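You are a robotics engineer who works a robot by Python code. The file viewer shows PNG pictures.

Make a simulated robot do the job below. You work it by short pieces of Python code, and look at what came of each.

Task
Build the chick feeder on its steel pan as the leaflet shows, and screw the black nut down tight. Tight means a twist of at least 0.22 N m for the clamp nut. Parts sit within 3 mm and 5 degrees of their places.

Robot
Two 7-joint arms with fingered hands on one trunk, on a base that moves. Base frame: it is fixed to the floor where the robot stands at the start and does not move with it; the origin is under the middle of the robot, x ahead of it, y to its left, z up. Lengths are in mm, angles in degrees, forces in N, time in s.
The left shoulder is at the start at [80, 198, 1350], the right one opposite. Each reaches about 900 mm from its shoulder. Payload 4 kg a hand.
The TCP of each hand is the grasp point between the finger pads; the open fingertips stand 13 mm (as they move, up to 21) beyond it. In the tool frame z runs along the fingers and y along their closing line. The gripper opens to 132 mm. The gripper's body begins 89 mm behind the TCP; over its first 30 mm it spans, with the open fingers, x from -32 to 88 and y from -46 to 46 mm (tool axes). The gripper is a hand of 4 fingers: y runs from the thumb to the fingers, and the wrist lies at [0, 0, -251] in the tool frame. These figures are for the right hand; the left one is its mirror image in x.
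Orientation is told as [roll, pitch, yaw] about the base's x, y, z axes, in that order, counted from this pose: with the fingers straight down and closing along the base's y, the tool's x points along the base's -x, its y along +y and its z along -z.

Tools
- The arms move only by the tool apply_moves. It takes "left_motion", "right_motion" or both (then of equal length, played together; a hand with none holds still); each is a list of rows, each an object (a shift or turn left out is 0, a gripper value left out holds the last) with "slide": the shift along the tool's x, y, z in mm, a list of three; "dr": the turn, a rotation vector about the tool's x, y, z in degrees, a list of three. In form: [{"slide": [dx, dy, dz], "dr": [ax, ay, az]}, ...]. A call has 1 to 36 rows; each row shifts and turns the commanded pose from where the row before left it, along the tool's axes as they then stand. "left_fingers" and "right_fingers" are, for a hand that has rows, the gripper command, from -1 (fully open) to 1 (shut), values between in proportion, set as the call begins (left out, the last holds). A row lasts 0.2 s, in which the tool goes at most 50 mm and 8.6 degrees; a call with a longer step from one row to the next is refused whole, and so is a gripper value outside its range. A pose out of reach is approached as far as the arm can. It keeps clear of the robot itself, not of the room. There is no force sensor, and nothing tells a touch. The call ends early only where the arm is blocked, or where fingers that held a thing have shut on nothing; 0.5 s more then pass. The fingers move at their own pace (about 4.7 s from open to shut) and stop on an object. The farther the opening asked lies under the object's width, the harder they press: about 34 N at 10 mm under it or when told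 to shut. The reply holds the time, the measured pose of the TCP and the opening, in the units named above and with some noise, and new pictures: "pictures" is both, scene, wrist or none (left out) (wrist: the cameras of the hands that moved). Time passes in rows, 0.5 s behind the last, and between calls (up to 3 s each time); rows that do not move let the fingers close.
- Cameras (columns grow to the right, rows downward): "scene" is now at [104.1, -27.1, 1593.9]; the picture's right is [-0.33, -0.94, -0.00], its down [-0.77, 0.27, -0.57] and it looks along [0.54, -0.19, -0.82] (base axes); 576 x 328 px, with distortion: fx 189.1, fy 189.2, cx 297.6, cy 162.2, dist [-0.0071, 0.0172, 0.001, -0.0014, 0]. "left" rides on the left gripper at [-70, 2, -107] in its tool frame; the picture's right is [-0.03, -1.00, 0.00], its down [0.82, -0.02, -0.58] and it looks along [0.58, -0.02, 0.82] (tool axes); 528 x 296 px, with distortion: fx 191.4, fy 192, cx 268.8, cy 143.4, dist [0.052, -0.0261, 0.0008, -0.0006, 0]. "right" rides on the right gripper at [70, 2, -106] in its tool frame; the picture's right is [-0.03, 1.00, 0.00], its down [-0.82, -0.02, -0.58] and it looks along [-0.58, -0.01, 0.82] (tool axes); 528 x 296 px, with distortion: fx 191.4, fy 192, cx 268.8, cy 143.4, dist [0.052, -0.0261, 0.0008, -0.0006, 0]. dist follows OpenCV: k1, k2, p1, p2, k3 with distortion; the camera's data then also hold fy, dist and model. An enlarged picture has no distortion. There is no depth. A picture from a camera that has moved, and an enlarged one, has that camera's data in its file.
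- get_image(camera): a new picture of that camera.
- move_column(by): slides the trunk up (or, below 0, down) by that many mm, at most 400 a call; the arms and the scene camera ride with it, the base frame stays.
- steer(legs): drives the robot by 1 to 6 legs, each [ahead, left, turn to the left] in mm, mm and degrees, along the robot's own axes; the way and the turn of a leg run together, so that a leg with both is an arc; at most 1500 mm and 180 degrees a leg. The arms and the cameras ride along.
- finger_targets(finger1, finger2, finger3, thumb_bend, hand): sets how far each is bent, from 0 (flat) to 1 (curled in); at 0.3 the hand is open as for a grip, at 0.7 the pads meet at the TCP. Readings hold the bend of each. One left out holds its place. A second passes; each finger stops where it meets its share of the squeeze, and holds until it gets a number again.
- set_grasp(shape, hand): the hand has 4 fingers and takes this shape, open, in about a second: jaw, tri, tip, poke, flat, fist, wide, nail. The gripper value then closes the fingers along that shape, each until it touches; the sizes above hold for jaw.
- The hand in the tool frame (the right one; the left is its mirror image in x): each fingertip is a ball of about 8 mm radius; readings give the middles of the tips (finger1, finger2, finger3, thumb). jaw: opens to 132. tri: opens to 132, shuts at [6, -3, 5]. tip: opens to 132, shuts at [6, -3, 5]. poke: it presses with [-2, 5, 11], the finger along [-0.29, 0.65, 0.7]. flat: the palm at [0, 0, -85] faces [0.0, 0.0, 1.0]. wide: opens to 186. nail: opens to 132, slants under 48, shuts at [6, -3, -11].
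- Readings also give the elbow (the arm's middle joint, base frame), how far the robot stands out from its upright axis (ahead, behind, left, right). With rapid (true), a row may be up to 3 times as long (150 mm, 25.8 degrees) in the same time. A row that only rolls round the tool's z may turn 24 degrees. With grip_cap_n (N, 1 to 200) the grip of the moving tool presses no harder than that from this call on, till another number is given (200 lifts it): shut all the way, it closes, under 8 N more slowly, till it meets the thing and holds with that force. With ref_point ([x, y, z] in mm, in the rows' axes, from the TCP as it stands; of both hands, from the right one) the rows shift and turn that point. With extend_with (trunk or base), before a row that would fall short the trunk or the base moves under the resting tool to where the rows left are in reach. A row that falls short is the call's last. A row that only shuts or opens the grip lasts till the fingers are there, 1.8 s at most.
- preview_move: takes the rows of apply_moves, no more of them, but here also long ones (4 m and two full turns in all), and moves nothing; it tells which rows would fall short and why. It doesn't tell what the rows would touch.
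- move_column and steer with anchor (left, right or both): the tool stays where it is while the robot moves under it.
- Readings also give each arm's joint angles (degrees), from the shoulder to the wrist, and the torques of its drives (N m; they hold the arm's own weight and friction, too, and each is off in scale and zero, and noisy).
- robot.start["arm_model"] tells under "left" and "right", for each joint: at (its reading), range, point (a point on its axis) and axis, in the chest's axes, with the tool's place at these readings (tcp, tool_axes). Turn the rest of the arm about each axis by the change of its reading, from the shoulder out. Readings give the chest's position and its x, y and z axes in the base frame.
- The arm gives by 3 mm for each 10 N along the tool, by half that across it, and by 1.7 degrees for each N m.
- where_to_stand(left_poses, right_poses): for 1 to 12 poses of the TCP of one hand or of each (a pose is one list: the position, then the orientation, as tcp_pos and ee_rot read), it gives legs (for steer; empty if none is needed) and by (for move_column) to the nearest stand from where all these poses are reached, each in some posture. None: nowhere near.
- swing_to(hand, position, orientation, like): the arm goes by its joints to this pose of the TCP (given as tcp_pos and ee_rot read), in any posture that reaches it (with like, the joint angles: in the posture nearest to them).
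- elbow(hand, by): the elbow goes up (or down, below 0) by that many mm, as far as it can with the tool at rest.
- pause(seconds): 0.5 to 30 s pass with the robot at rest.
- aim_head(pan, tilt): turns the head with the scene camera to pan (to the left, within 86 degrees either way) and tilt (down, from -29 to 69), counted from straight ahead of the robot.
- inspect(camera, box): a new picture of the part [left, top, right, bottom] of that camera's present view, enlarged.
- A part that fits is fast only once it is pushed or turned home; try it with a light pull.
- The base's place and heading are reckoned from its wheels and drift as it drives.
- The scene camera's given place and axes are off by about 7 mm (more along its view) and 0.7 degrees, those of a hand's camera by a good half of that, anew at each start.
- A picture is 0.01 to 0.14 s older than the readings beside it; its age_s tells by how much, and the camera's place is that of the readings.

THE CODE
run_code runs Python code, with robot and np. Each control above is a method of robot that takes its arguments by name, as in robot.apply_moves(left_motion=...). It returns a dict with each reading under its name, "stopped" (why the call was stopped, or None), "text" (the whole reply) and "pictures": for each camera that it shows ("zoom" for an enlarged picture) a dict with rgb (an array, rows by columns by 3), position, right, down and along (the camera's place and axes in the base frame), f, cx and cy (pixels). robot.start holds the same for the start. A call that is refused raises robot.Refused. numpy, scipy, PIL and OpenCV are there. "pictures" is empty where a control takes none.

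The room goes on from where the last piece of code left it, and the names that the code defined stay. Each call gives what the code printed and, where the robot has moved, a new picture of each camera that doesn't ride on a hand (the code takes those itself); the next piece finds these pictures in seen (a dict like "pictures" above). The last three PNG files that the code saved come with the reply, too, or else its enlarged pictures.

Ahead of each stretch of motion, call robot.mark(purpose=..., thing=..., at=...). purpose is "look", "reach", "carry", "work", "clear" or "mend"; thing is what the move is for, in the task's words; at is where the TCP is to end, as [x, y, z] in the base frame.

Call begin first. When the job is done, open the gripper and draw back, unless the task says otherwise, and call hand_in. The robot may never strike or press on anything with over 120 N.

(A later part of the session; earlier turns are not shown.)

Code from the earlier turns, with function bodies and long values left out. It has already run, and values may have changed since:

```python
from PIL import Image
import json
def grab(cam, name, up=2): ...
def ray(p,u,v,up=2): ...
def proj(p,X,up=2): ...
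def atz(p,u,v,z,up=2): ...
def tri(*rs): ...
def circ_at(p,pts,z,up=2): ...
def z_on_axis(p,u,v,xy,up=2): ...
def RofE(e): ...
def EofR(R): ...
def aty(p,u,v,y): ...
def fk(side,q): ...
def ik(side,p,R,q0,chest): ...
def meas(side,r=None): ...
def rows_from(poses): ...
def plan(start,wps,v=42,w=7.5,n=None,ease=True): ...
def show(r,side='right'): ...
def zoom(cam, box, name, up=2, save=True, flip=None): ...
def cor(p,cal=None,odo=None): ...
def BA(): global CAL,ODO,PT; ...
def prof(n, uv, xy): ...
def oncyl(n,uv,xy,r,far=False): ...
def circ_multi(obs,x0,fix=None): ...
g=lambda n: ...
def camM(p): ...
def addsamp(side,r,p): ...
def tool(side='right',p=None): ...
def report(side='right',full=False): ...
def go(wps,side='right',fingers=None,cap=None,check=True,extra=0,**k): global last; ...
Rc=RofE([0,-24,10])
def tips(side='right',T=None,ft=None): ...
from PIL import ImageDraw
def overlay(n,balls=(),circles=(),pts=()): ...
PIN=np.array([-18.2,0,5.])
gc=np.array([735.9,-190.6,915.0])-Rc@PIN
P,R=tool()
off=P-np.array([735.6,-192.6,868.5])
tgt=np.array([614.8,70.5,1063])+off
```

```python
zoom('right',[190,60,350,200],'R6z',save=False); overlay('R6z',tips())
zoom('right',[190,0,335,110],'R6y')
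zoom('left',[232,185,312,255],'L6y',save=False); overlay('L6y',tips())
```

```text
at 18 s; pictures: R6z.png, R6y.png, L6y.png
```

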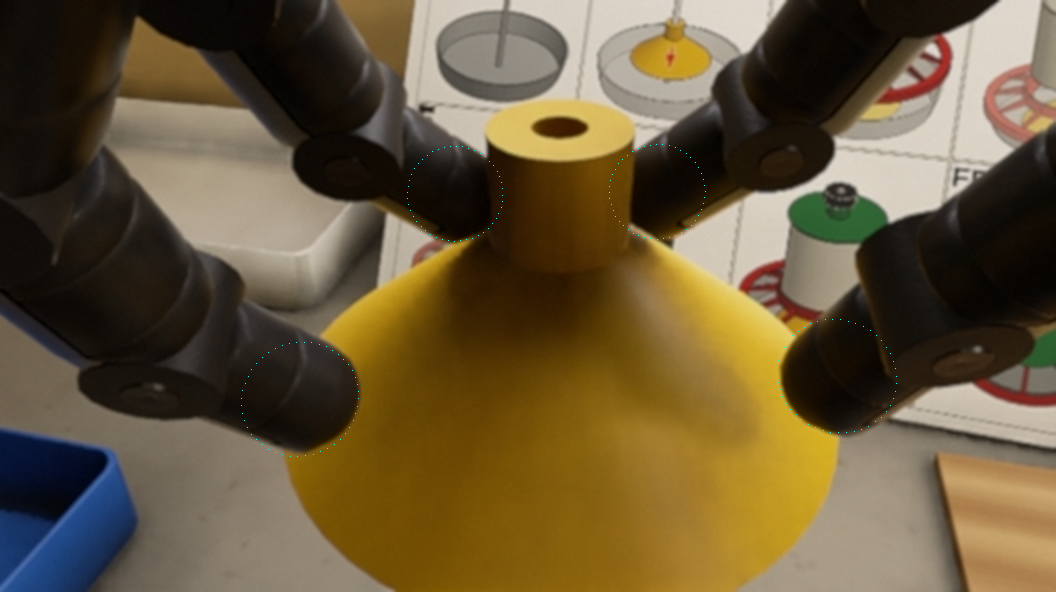

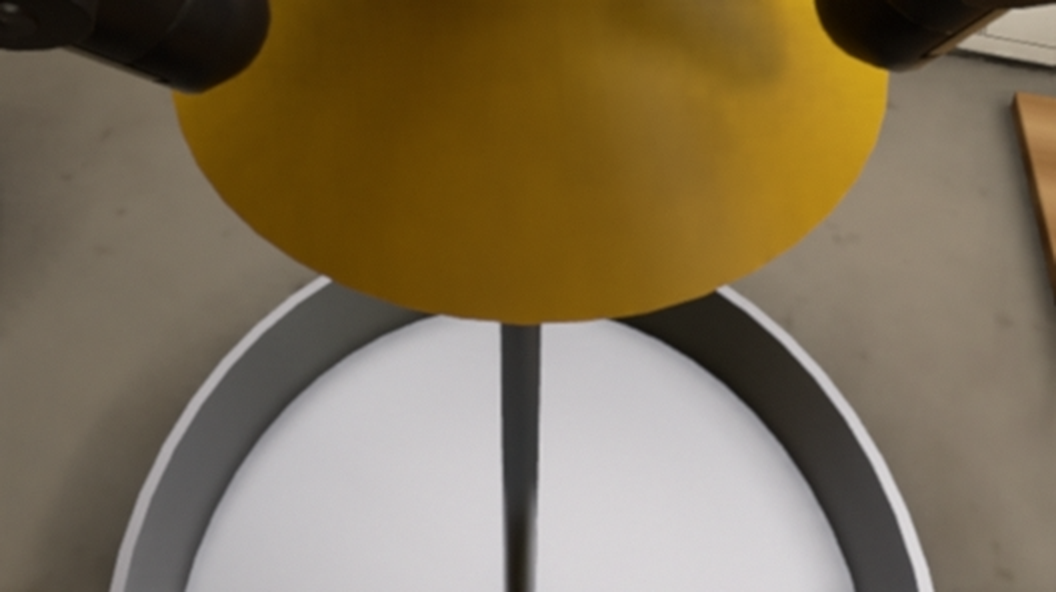

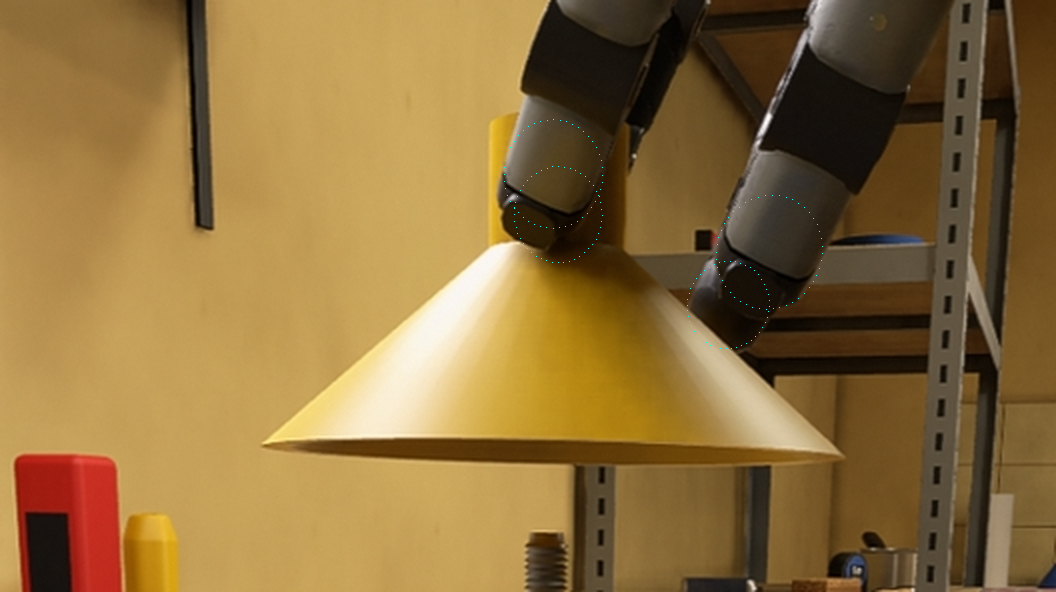

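```python
def axis_xy(*obs):
    # vertical axis from rays that each cross it; returns xy and the height of each crossing
    A=[];b=[];rs=[]
    for n,uv in obs:
        o,d=ray(cor(n),*uv); nn=np.array([-d[1],d[0]])/np.hypot(*d[:2]); A.append(nn); b.append(nn@o[:2]); rs.append((o,d))
    xy=np.linalg.lstsq(np.array(A),np.array(b),rcond=None)[0]
    return xy,np.array([o[2]+d[2]*((xy-o[:2])@d[:2])/(d[:2]@d[:2]) for o,d in rs]),np.array(A)@xy-np.array(b)
print('rod',axis_xy(('L6z',(549,354)),('R6y',(520.5,330))),axis_xy(('L6z',(548,590)),('R6y',(520,590))))
print('neck top',axis_xy(('L6y',(559,120)),('R6z',(559.5,127))))
print('neck bottom',axis_xy(('L6y',(557,248)),('R6z',(560,238))))
print('base',axis_xy(('L6z',(556.5,260)),('R6y',(530,78))))
print(circ_at(cor('R6y'),[(173,100),(888,80),(530,323),(240,222),(820,222),(330,279),(720,287)],1066))
```

```text
rod (array([614.67,  69.81]), array([1051.29,  982.26]), array([0., 0.])) (array([614.57,  69.58]), array([1014.36,  878.02]), array([-0., -0.]))
neck top (array([613.2 ,  69.09]), array([1119.57, 1119.66]), array([ 0., -0.]))
neck bottom (array([613.39,  68.88]), array([1099.22, 1098.76]), array([0., 0.]))
base (array([613.88,  68.41]), array([1065.45, 1049.84]), array([0., 0.]))
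[ 612.9    69.16 1066.     51.81    0.11]
at 18 s; pictures: none, as the robot has not moved
```

```python
def rel(ds,side='right',**k):
    P,R=tool(side); return go([(P+np.array(d,float),R) for d in ds],side=side,**k)
rel([[1.3,0.9,-10],[1.3,0.9,-40]],v=14)
zoom('right',[190,60,350,200],'R7z')
zoom('right',[190,0,335,110],'R7y')
zoom('left',[232,160,312,230],'L7y')
```

```text
4 rows; aim [ 596.23   67.08 1066.46]
t 19.5 stopped None | tcp [ 595.79   68.29 1064.16] [  0.02 -23.96  10.46] read [595.9, 67.6, 1064.8] gap 60.7
   tips [[18.5, 38.1, 6.6], [-18.0, 17.1, 6.6], [-17.6, -16.9, 6.8], [17.8, -38.2, 5.0]] bend [0.52, 0.64, 0.64, 0.52]
   q [-46.3, 0.1, 58.5, 71.6, 110.0, 141.8, 63.4] tau [-0.27, 16.7, 12.3, 8.6, -0.22, -0.37, 0.22] chest z 1348.3
at 19 s; pictures: scene, R7z.png, R7y.png, L7y.png
```

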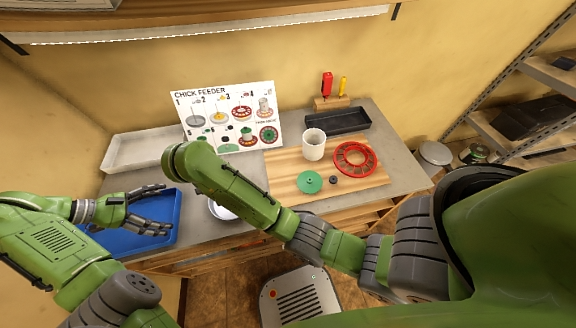

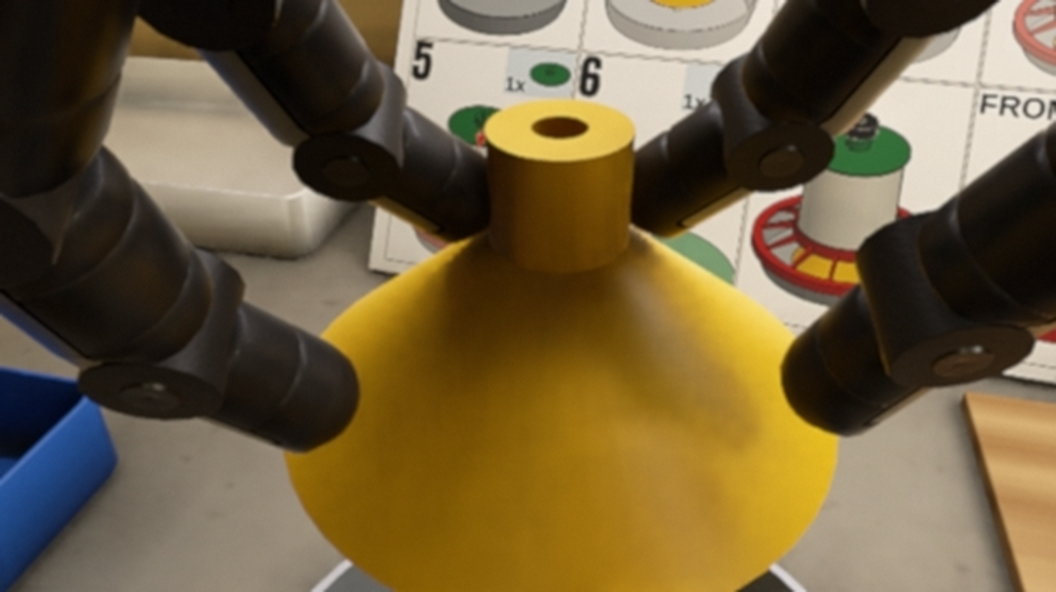

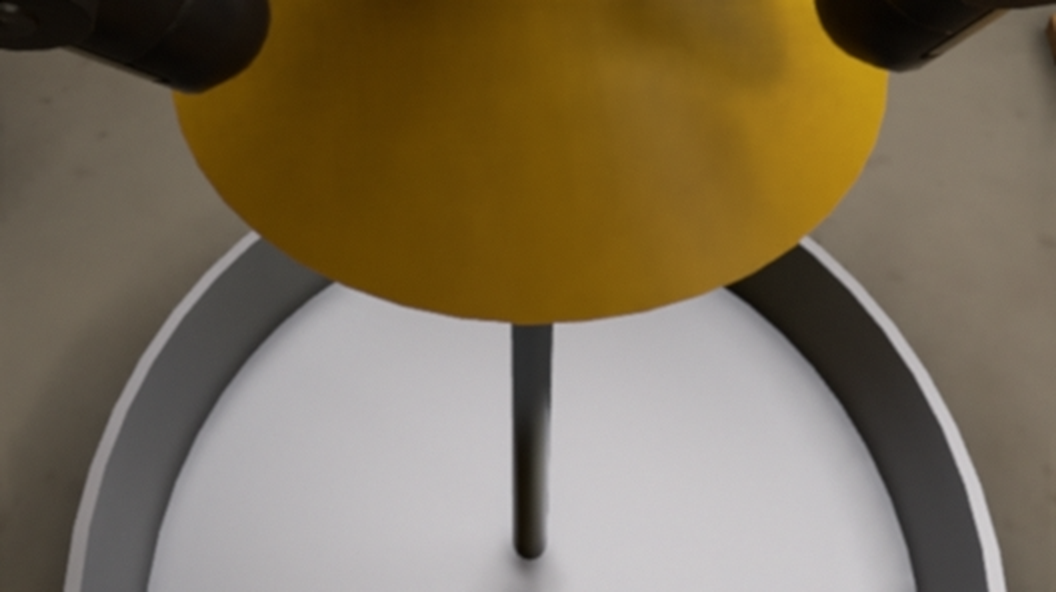

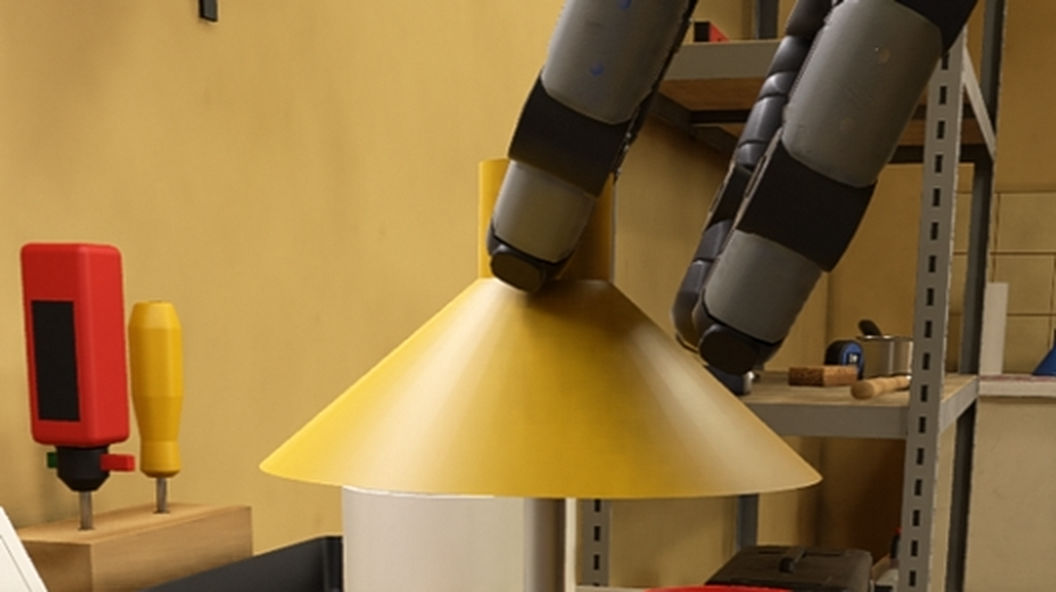

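```python
print('rod',axis_xy(('L7y',(545.5,502)),('R7y',(532.5,330))),axis_xy(('L7y',(545,590)),('R7y',(529.5,545))))
print('neck top',axis_xy(('L7y',(547.5,162)),('R7z',(559.5,127))))
print('neck bottom',axis_xy(('L7y',(545,281)),('R7z',(560,238))))
```

```text
rod (array([614.58,  69.67]), array([1017.84,  942.32]), array([ 0., -0.])) (array([614.54,  69.64]), array([1001.14,  861.13]), array([-0.,  0.]))
neck top (array([614.38,  71.36]), array([1078.26, 1077.25]), array([ 0., -0.]))
neck bottom (array([614.7 ,  71.18]), array([1057.85, 1056.22]), array([ 0., -0.]))
at 19 s; pictures: none, as the robot has not moved
```

```python
rel([[0.1,-1.3,-3],[0.1,-1.3,-16]],v=5)
zoom('right',[190,60,350,200],'R8z')
zoom('right',[190,0,335,110],'R8y')
zoom('left',[232,155,312,225],'L8y')
```

```text
4 rows; aim [ 595.89   66.99 1048.16]
t 20.5 stopped None | tcp [ 595.64   67.87 1050.1 ] [  0.15 -23.88  10.17] read [596.8, 66.3, 1048.6] gap 60.7
   tips [[18.5, 38.1, 6.6], [-18.0, 17.1, 6.6], [-17.6, -16.9, 6.8], [17.8, -38.2, 5.0]] bend [0.52, 0.64, 0.64, 0.52]
   q [-46.2, -0.3, 55.8, 73.4, 112.1, 139.2, 65.5] tau [0.24, 17.65, 12.71, 8.71, -0.15, -0.44, 0.24] chest z 1348.3
at 21 s; pictures: scene, R8z.png, R8y.png, L8y.png
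```

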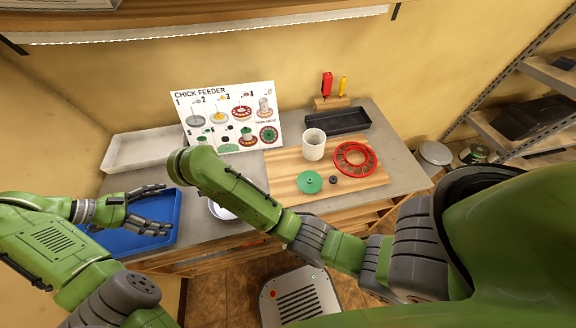

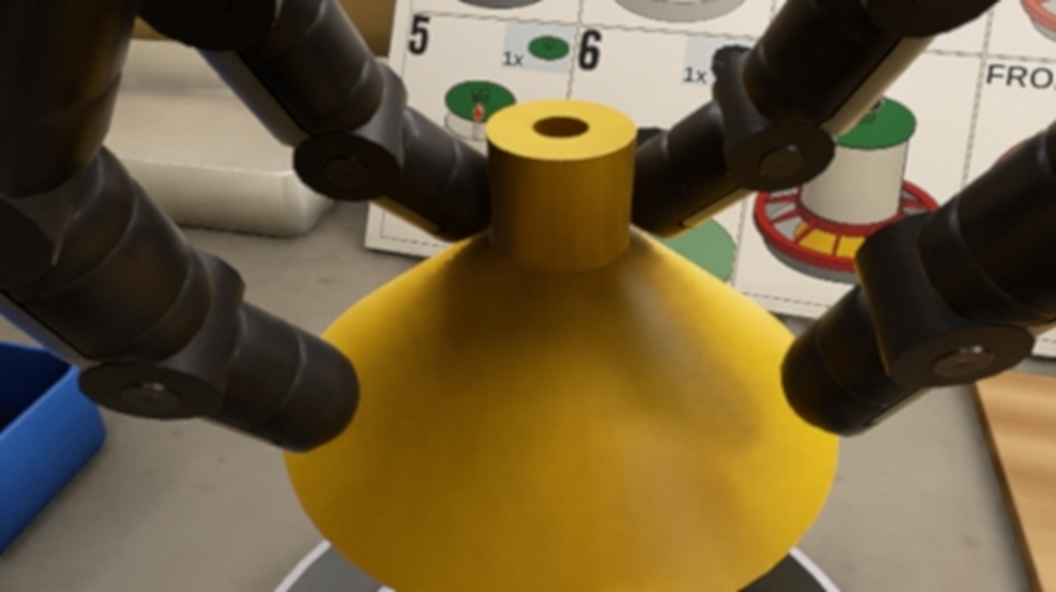

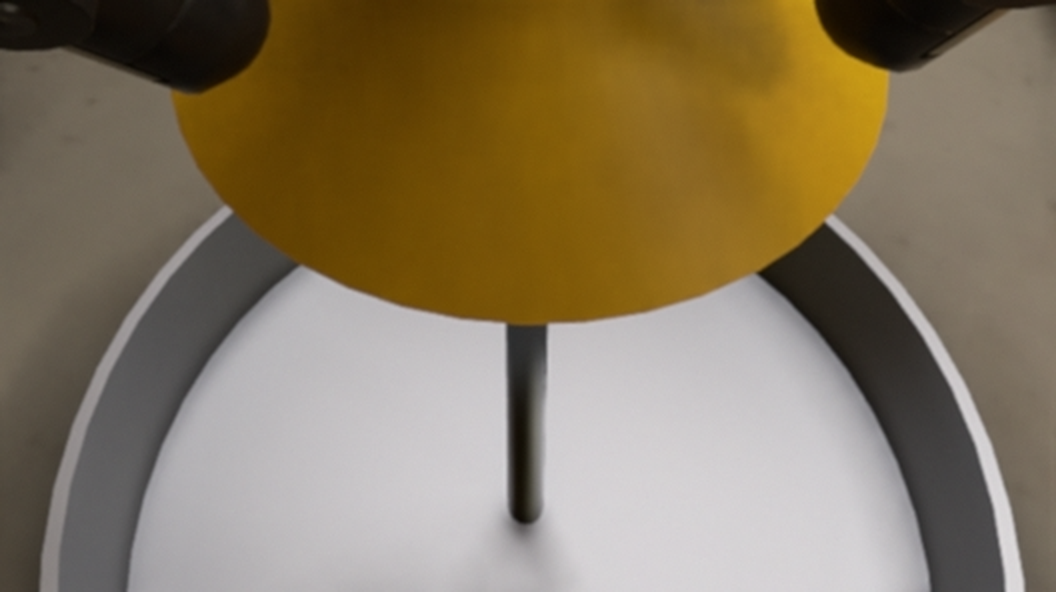

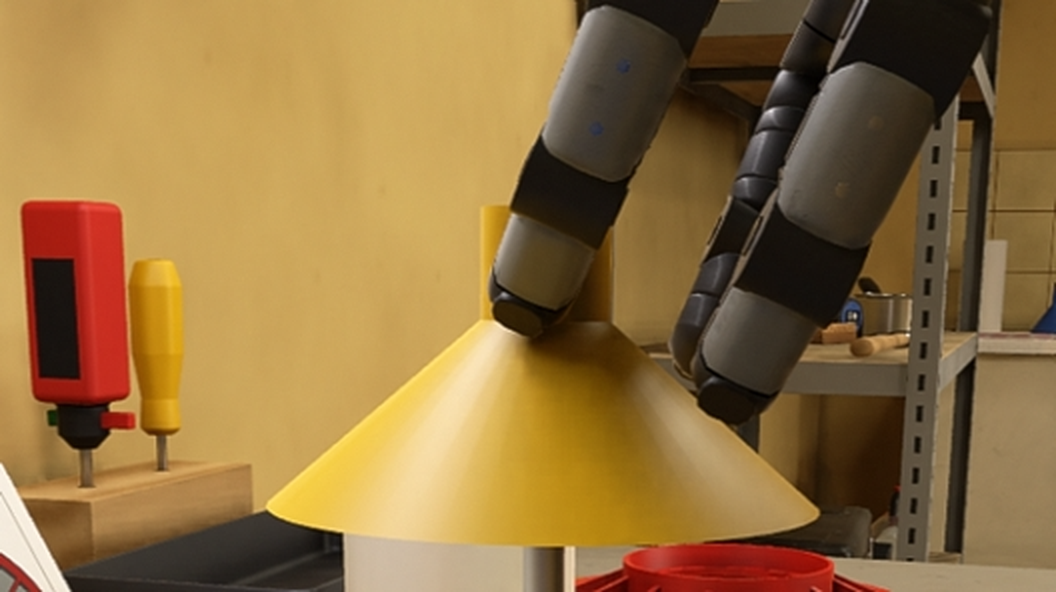

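```python
print('neck top',axis_xy(('L8y',(548,207)),('R8z',(560.5,126.5))),'rod',axis_xy(('L8y',(543.5,560)),('R8y',(527,330))))
rel([[0,-0.3,-120]],v=20)
zoom('right',[190,40,350,240],'R9z')
zoom('left',[205,55,335,205],'L9y')
zoom('left',[225,70,315,140],'L9z')
```

```text
neck top (array([614.23,  70.65]), array([1063.56, 1063.27]), array([ 0., -0.])) rod (array([614.59,  70.46]), array([999.  , 927.41]), array([-0.,  0.]))
7 rows; aim [595.64  67.57 930.1 ]
t 22.3 stopped None | tcp [596.89  66.07 929.09] [  0.11 -23.87  10.37] read [596.7, 66.1, 928.9] gap 60.7
   tips [[18.5, 38.1, 6.6], [-18.0, 17.1, 6.6], [-17.6, -16.9, 6.8], [17.8, -38.2, 5.0]] bend [0.52, 0.64, 0.64, 0.52]
   q [-46.1, -0.7, 36.5, 78.7, 127.6, 115.8, 83.8] tau [0.22, 15.44, 12.0, 8.86, -0.27, -0.41, 0.2] chest z 1348.3
at 22 s; pictures: scene, R9z.png, L9y.png, L9z.png
```

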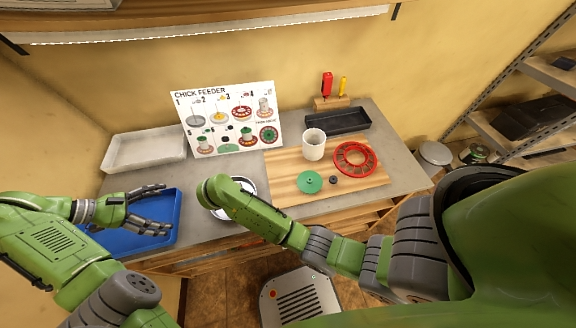

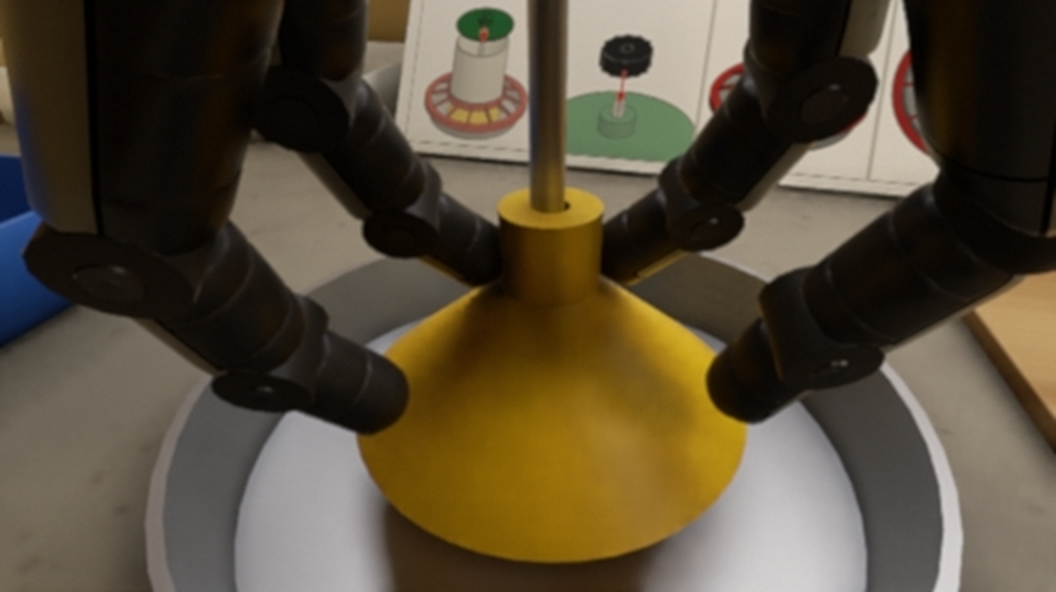

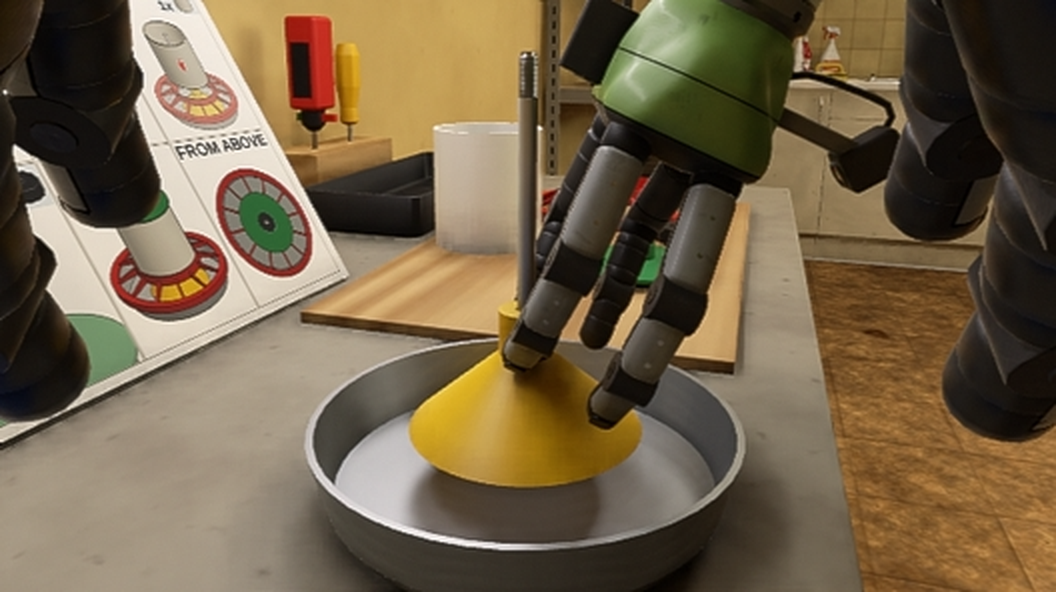

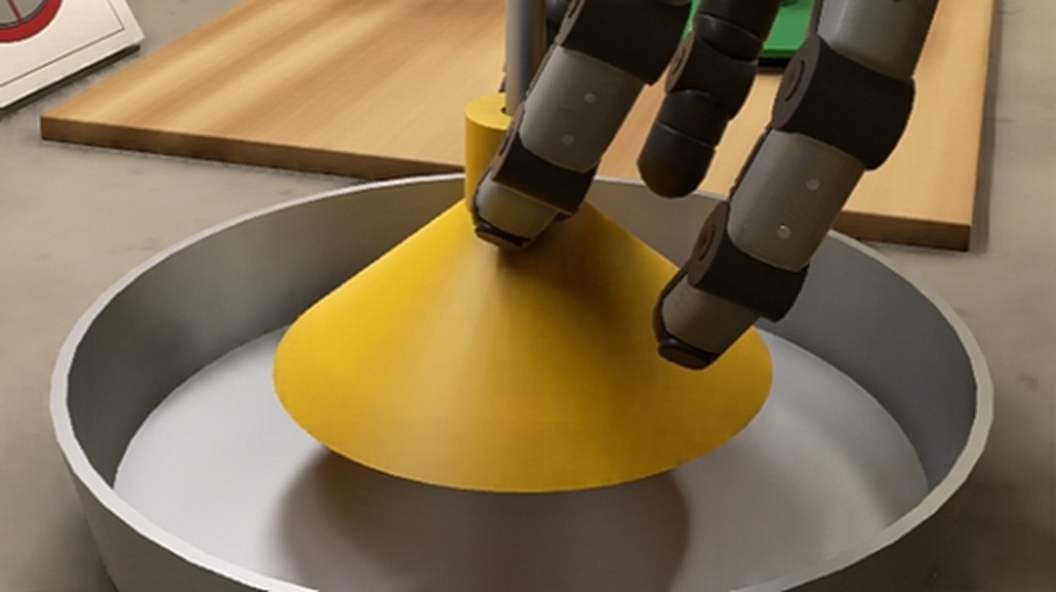

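```python
rel([[-0.3,0.5,-24]],v=10)
zoom('left',[215,50,325,130],'L10z')
robot.mark(purpose='clear',thing='yellow cone',at=[552,58,950])
last=robot.finger_targets(finger1=0.365,finger2=0.3,finger3=0.3,thumb_bend=0.365,hand='right'); report()
zoom('left',[215,50,325,130],'L11z')
zoom('scene',[95,170,185,245],'S11')
Rg=RofE([0,-24,10.7]); G=np.array([629.6,-491.6,904.3])
gg=np.array([G[0],G[1],G[2]-6.5])-Rg@np.array([-18.2,0,6.])
P,R=tool(); wps=[(P+[-45,-8,45],Rg),([568,-250,985],Rg),(gg+[-8,-1.5,45],Rg)]
rows,ps=plan((P,R),wps); print(len(rows),robot.preview_move(right_motion=rows)['text'])
rows,ps=plan((P,R),wps+[(gg,Rg)]); print(len(rows),robot.preview_move(right_motion=rows)['text'])
```

```text
3 rows; aim [596.59  66.57 905.09]
t 23.3 stopped None | tcp [595.53  66.69 904.67] [  0.04 -23.96  10.33] read [594.6, 67.0, 904.4] gap 60.7
   tips [[18.5, 38.1, 6.6], [-18.0, 17.1, 6.6], [-17.6, -16.9, 6.8], [17.8, -38.2, 5.0]] bend [0.52, 0.64, 0.64, 0.52]
   q [-46.3, -0.4, 33.3, 78.0, 130.1, 111.0, 87.4] tau [-0.19, 15.6, 11.57, 8.99, -0.16, -0.36, 0.27] chest z 1348.3
t 24.6 stopped None | tcp [595.34  66.73 904.89] [  0.07 -23.98  10.32] read [594.4, 67.0, 904.7] gap 101.2
   tips [[18.3, 56.1, 5.0], [-18.4, 42.0, 9.9], [-18.1, -43.0, 10.7], [17.8, -58.4, 5.4]] bend [0.4, 0.48, 0.48, 0.42]
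   q [-46.3, -0.4, 33.3, 78.1, 130.1, 111.0, 87.4] tau [0.03, 16.16, 11.63, 8.87, -0.26, -0.35, 0.14] chest z 1348.3
18 every row is in reach
right fingertips at the last pose, as now bent (base frame): [[579.0, -443.0, 929.0], [616.0, -451.0, 939.0], [631.0, -534.0, 939.0], [600.0, -557.0, 929.0]]
20 every row is in reach
right fingertips at the last pose, as now bent (base frame): [[587.0, -441.0, 884.0], [624.0, -449.0, 894.0], [639.0, -533.0, 894.0], [608.0, -555.0, 884.0]]
at 25 s; pictures: scene, L10z.png, L11z.png, S11.png
```

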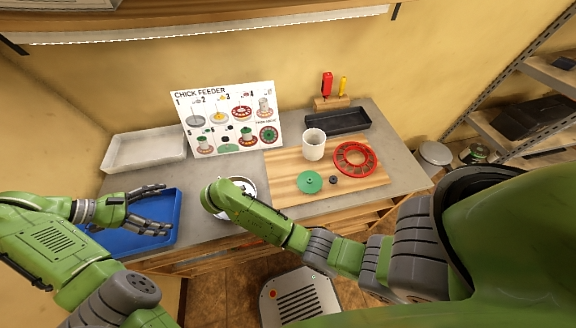

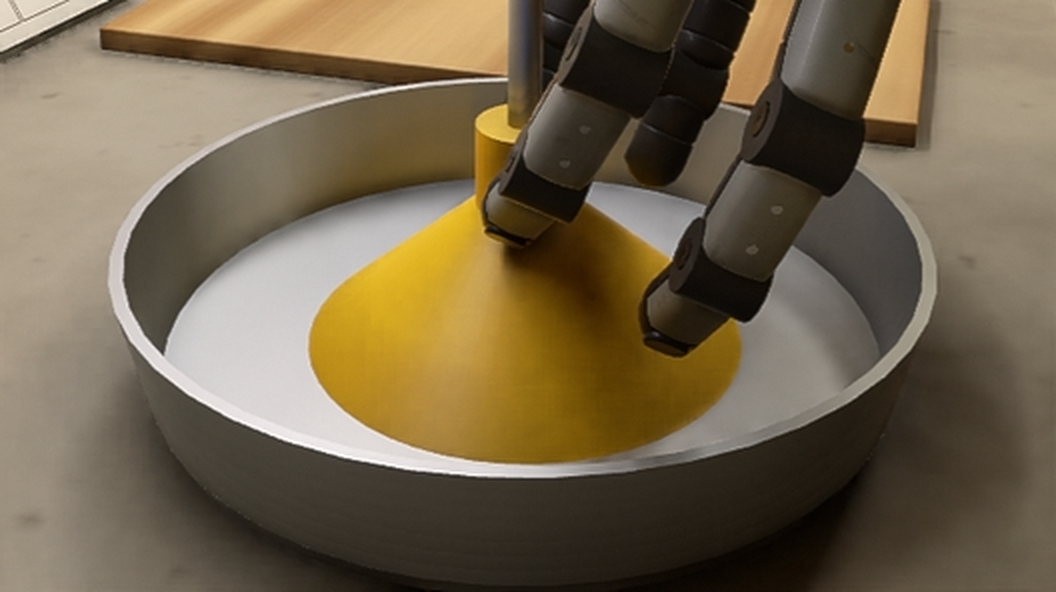

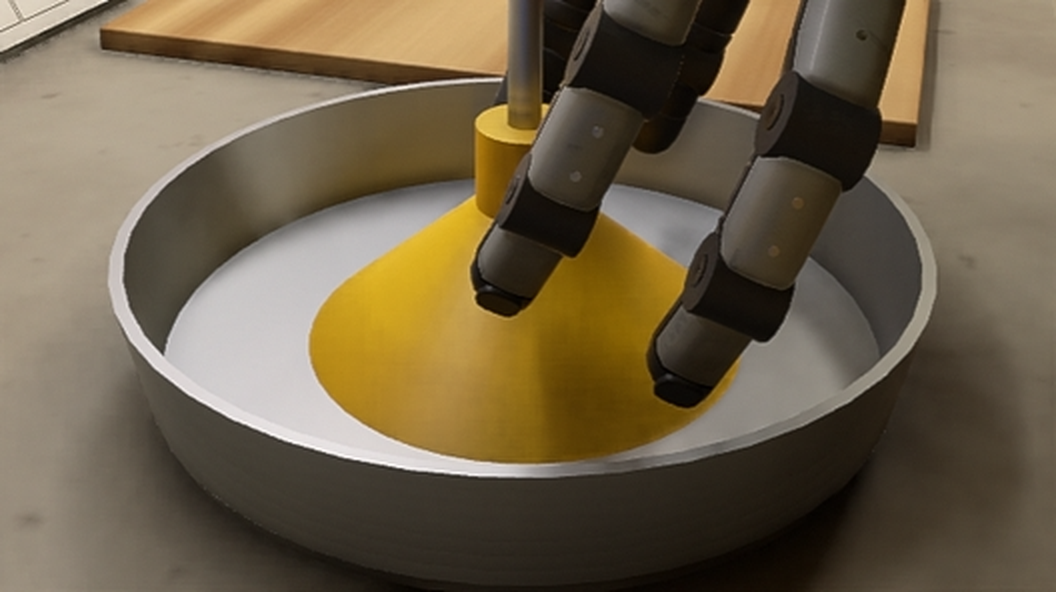

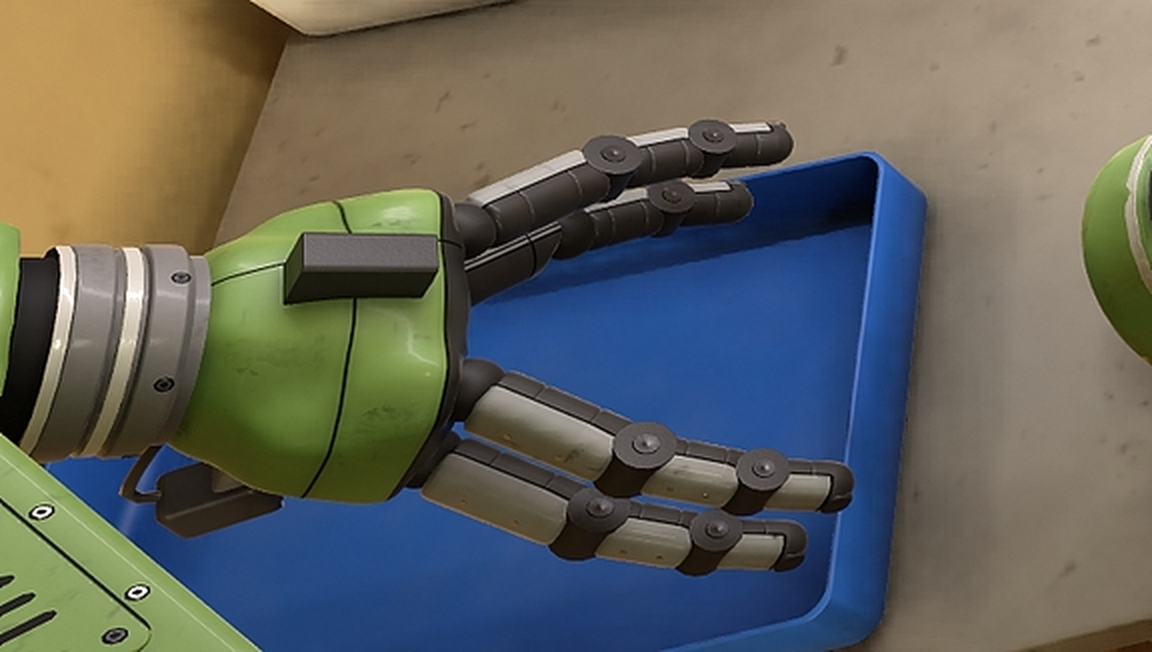

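```python
robot.mark(purpose='reach',thing='red grille',at=gg.round(0).tolist())
go(wps)
zoom('right',None,'R12')
zoom('right',[110,10,420,185],'R12z',save=False); overlay('R12z',tips(),circles=[(*G,56.2),(G[0],G[1],882,100)])
zoom('left',[215,135,280,180],'L12z',save=False); overlay('L12z',tips(),circles=[(*G,56.2)])
```

```text
18 rows; aim [ 602.86 -496.64  940.88]
t 29.2 stopped None | tcp [ 602.47 -498.9   941.22] [  0.03 -23.78  10.48] read [602.3, -499.2, 939.5] gap 112.4
   tips [[17.8, 64.0, 5.3], [-18.6, 73.6, 5.8], [-18.1, -74.2, 5.1], [17.8, -62.7, 5.5]] bend [0.36, 0.3, 0.3, 0.35]
   q [41.7, -8.8, 45.4, 78.6, 155.9, 123.5, 0.7] tau [-0.49, 13.82, 11.83, 9.21, 0.39, -0.13, 0.22] chest z 1352.8
at 29 s; pictures: scene, R12.png, R12z.png, L12z.png
```

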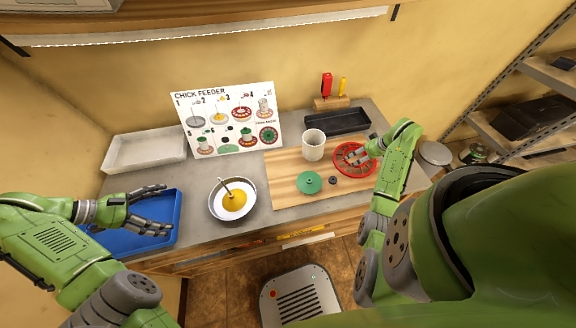

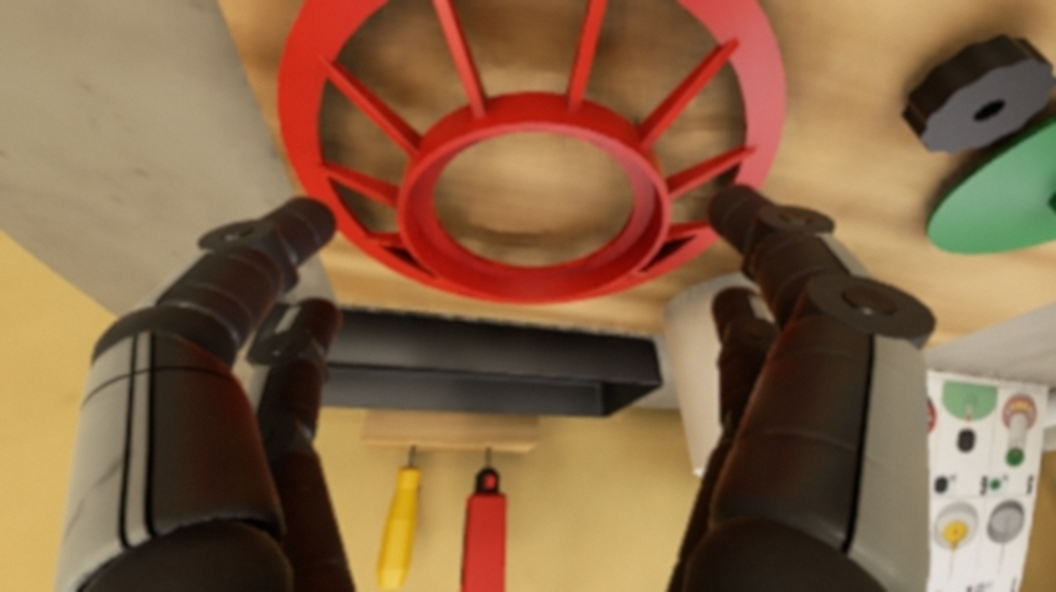

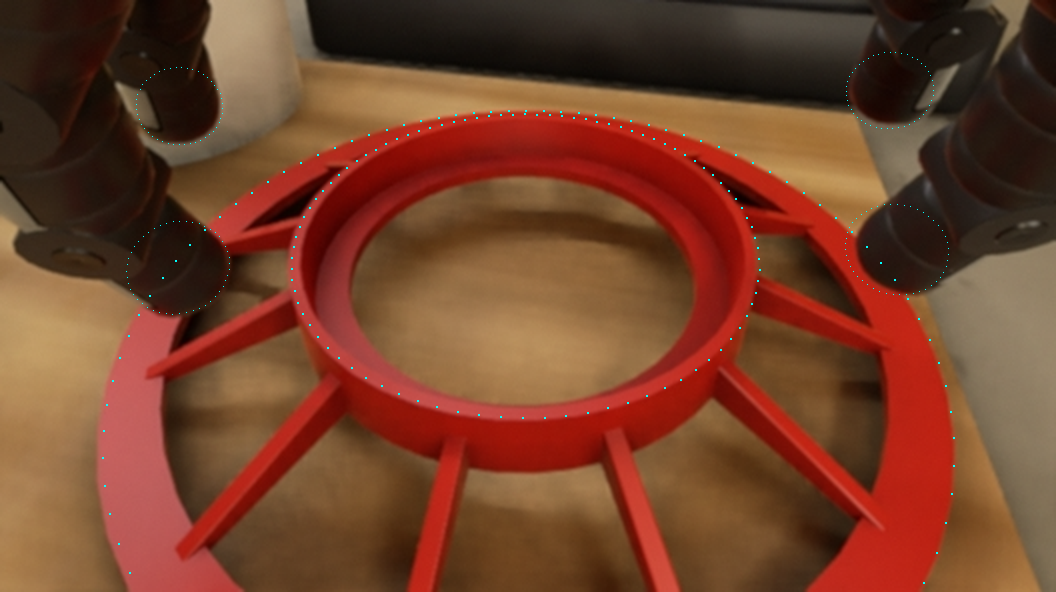

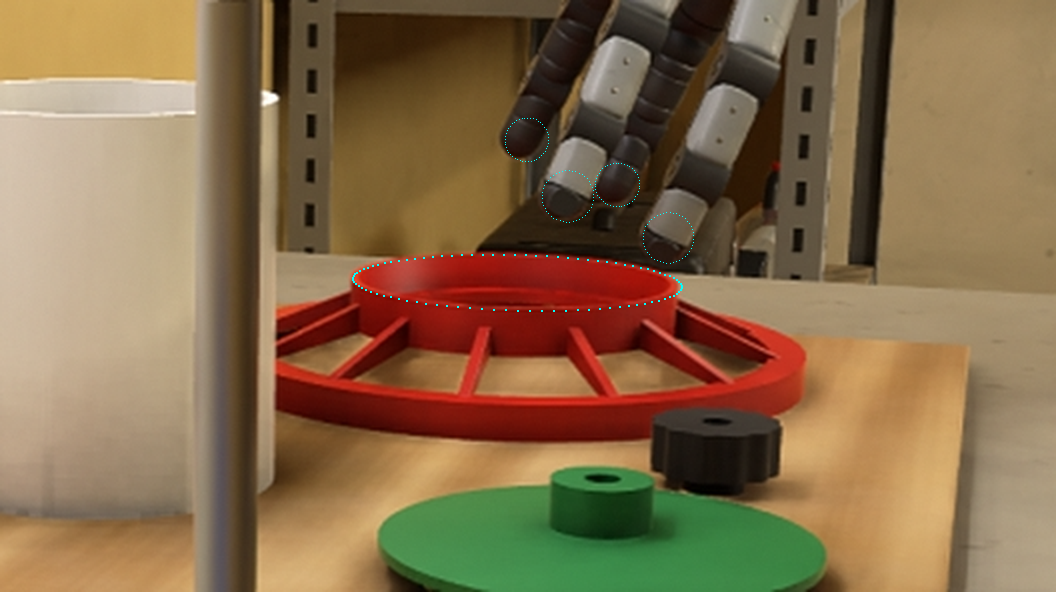

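```python
import re
def cmdpos(side='right'):
    # commanded TCP, from the previewed fingertip places (they are rounded, so average a few)
    P,R=tool(side); ft=np.array(last[side+'_fingertips']); out=[]
    for s in (-0.4,-0.2,0,0.2,0.4):
        d=np.ones(3)*s
        t=robot.preview_move(**{side+'_motion':[{'slide':(R.T@d).tolist()}]})['text']
        F=np.array(json.loads(re.search(r'\(base frame\): (\[\[.*\]\])',t).group(1)))
        out.append((F-ft@R.T).mean(0)-d)
    return np.mean(out,0)
print(cmdpos(),tool()[0])
def go(wps,side='right',fingers=None,cap=None,check=True,extra=0,start=None,**k):
    global last
    if start is None: start=(cmdpos(side),tool(side)[1])
    rows,ps=plan(start,wps,**k); rows+=[{'slide':[0,0,0]}]*extra
    if check:
        t=robot.preview_move(**{side+'_motion':rows})['text']
        if 'every row is in reach' not in t: print('NOT MOVED',len(rows),t); raise RuntimeError('preview')
    kw={side+'_motion':rows}
    if fingers is not None: kw[side+'_fingers']=fingers
    if cap is not None: kw['grip_cap_n']=cap
    last=robot.apply_moves(**kw); print(len(rows),'rows; aim',np.array(wps[-1][0]),'cmd',cmdpos(side))
    return report(side)
def rel(ds,side='right',**k):
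    P,R=cmdpos(side),tool(side)[1]; return go([(P+np.array(d,float),R) for d in ds],side=side,start=(P,R),**k)
assert np.linalg.norm(cmdpos()-tool()[0])<4
go([(gg+[0,0,0.5],Rg)],v=14)
zoom('right',[90,30,440,230],'R13z',save=False); overlay('R13z',tips(),circles=[(*G,56.2),(G[0],G[1],882,100)])
zoom('left',[215,135,280,180],'L13z',save=False); overlay('L13z',tips(),circles=[(*G,56.2)])
zoom('scene',[320,130,395,190],'S13z',save=False); overlay('S13z',tips(),circles=[(*G,56.2)])
print(tips(),tips()[1:3].mean(0)-G)
```

```text
[ 602.98 -495.97  941.  ] [ 602.47 -498.9   941.22]
4 rows; aim [ 610.86 -495.14  896.38] cmd [ 610.86 -495.02  896.39]
t 30.4 stopped None | tcp [ 611.92 -496.18  896.56] [ -0.1  -24.01  10.69] read [610.7, -496.0, 894.7] gap 112.4
   tips [[17.8, 64.0, 5.3], [-18.6, 73.6, 5.8], [-18.1, -74.2, 5.1], [17.8, -62.7, 5.5]] bend [0.36, 0.3, 0.3, 0.35]
   q [40.6, -7.5, 39.2, 76.9, 161.3, 113.3, 5.1] tau [-0.42, 13.43, 11.81, 9.31, 0.39, -0.19, 0.25] chest z 1352.8
[[ 586.24 -435.91  884.38]
 [ 617.34 -420.27  898.72]
 [ 643.92 -565.66  899.38]
 [ 609.73 -560.41  884.39]] [ 1.03 -1.36 -5.25]
at 30 s; pictures: scene, R13z.png, L13z.png, S13z.png
```

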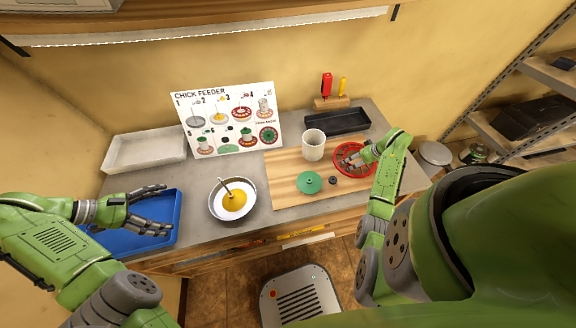

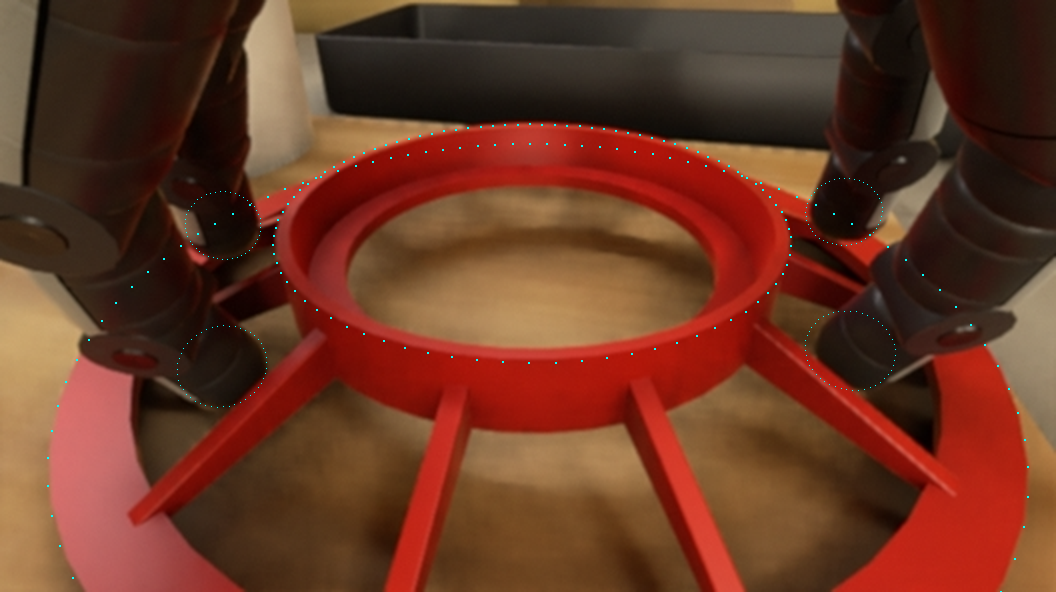

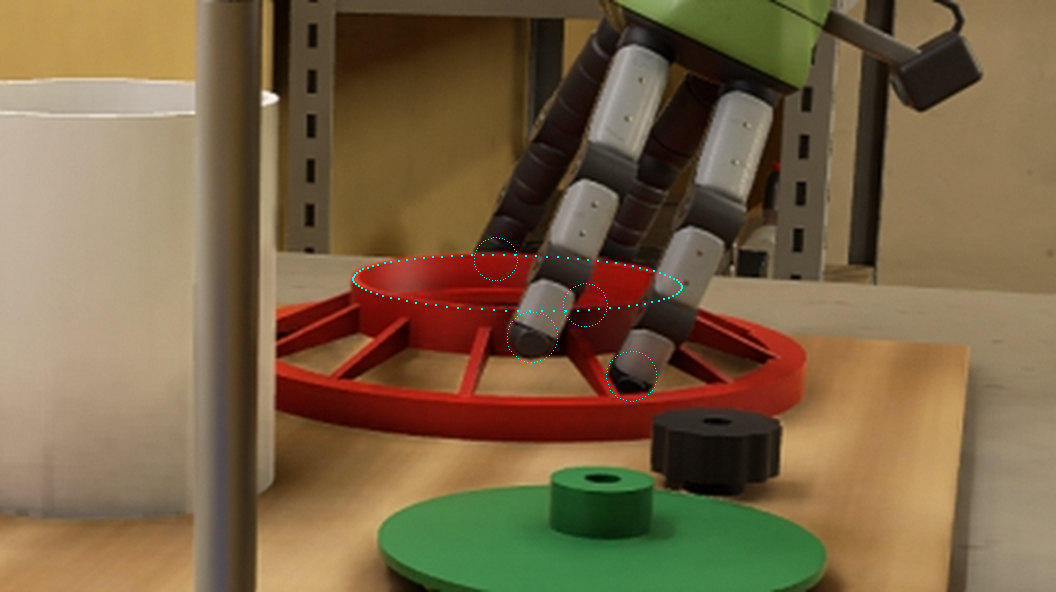

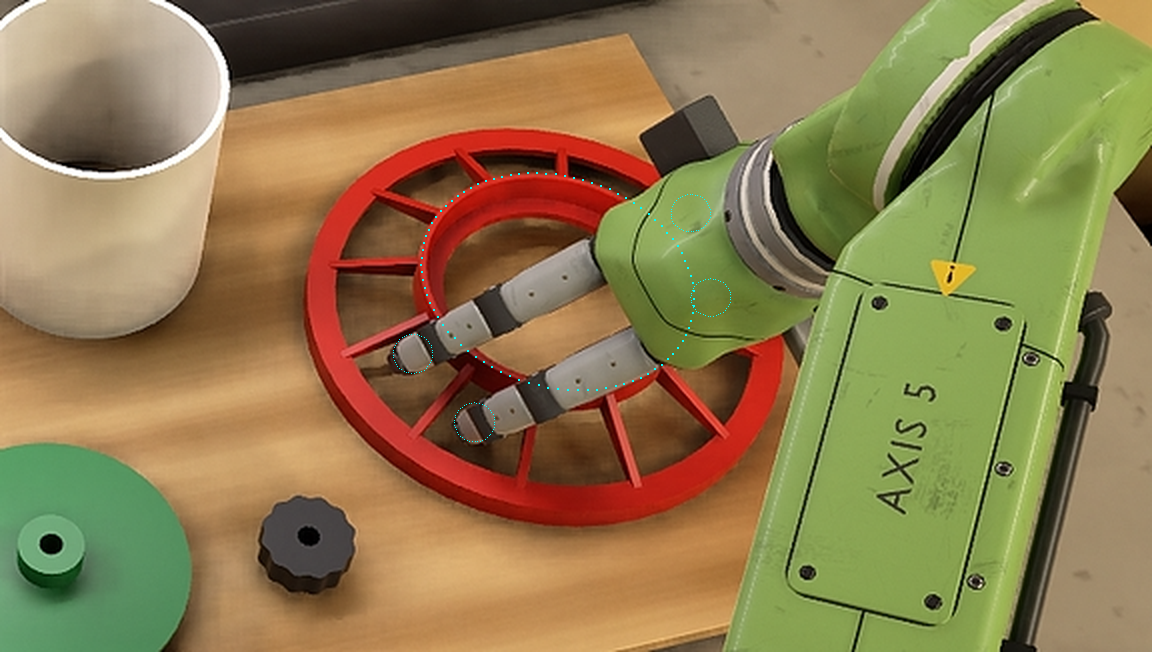

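```python
last=robot.finger_targets(finger2=0.5,finger3=0.5,hand='right'); report()
zoom('right',[90,30,440,230],'R14z',save=False); overlay('R14z',tips(),circles=[(*G,56.2),(G[0],G[1],882,100)])
P,R=tool(); offG=P-G; print(offG, tips()[1:3].mean(0)-G)
ROD=np.array([614.6,69.8,1051.3])
tg=np.r_[ROD[:2],ROD[2]+14+35.7]+offG
wps=[(P+[0,1,50],Rg),([585,-380,1050],Rg),([592,-130,tg[2]],Rg),(tg,Rg)]
rows,ps=plan((P,R),wps,v=36); print(len(rows),robot.preview_move(right_motion=rows)['text'])
for p,_ in ps:
    c=p-offG; print(c.round(0),'bottom',round(c[2]-35.7),'tube gap',round(np.hypot(*(c[:2]-[734,-323]))-151),'rod gap',round(np.hypot(*(c[:2]-ROD[:2]))-104))
```

```text
t 31.7 stopped None | tcp [ 611.71 -496.04  896.43] [ -0.1  -24.    10.66] read [610.4, -496.0, 894.5] gap 113.2
   tips [[17.8, 64.0, 5.3], [-18.3, 67.7, 7.6], [-18.2, -59.0, 6.9], [18.3, -63.7, 4.5]] bend [0.36, 0.34, 0.39, 0.36]
   q [40.6, -7.5, 39.2, 77.0, 161.2, 113.3, 5.2] tau [0.32, 14.53, 11.44, 8.54, 0.44, -0.1, 0.11] chest z 1352.8
[-17.89  -4.44  -7.87] [ 0.6   3.45 -7.07]
20 every row is in reach
right fingertips at the last pose, as now bent (base frame): [[567.0, 126.0, 1082.0], [600.0, 136.0, 1094.0], [624.0, 12.0, 1094.0], [591.0, 1.0, 1082.0]]
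[ 630. -492.  904.] bottom 869 tube gap 47 rod gap 458
[ 630. -491.  922.] bottom 886 tube gap 47 rod gap 457
[ 630. -491.  951.] bottom 916 tube gap 47 rod gap 457
[ 627. -482.  981.] bottom 945 tube gap 41 rod gap 448
[ 619. -457. 1009.] bottom 974 tube gap 26 rod gap 423
[ 610. -425. 1034.] bottom 998 tube gap 10 rod gap 391
[ 604. -390. 1052.] bottom 1016 tube gap -4 rod gap 356
[ 603. -359. 1063.] bottom 1027 tube gap -15 rod gap 325
[ 603. -327. 1073.] bottom 1037 tube gap -20 rod gap 293
[ 604. -292. 1081.] bottom 1045 tube gap -18 rod gap 258
[ 606. -256. 1088.] bottom 1053 tube gap -6 rod gap 222
[ 607. -219. 1094.] bottom 1059 tube gap 13 rod gap 185
[ 608. -182. 1098.] bottom 1063 tube gap 38 rod gap 148
[ 609. -145. 1101.] bottom 1065 tube gap 66 rod gap 111
[ 610. -110. 1101.] bottom 1065 tube gap 96 rod gap 75
[ 611.  -74. 1101.] bottom 1065 tube gap 127 rod gap 40
[ 612.  -38. 1101.] bottom 1065 tube gap 159 rod gap 4
[ 613.   -2. 1101.] bottom 1065 tube gap 192 rod gap -32
[ 614.   34. 1101.] bottom 1065 tube gap 225 rod gap -68
[ 614.   59. 1101.] bottom 1065 tube gap 249 rod gap -93
[ 615.   70. 1101.] bottom 1065 tube gap 260 rod gap -104
at 32 s; pictures: scene, R14z.png
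```

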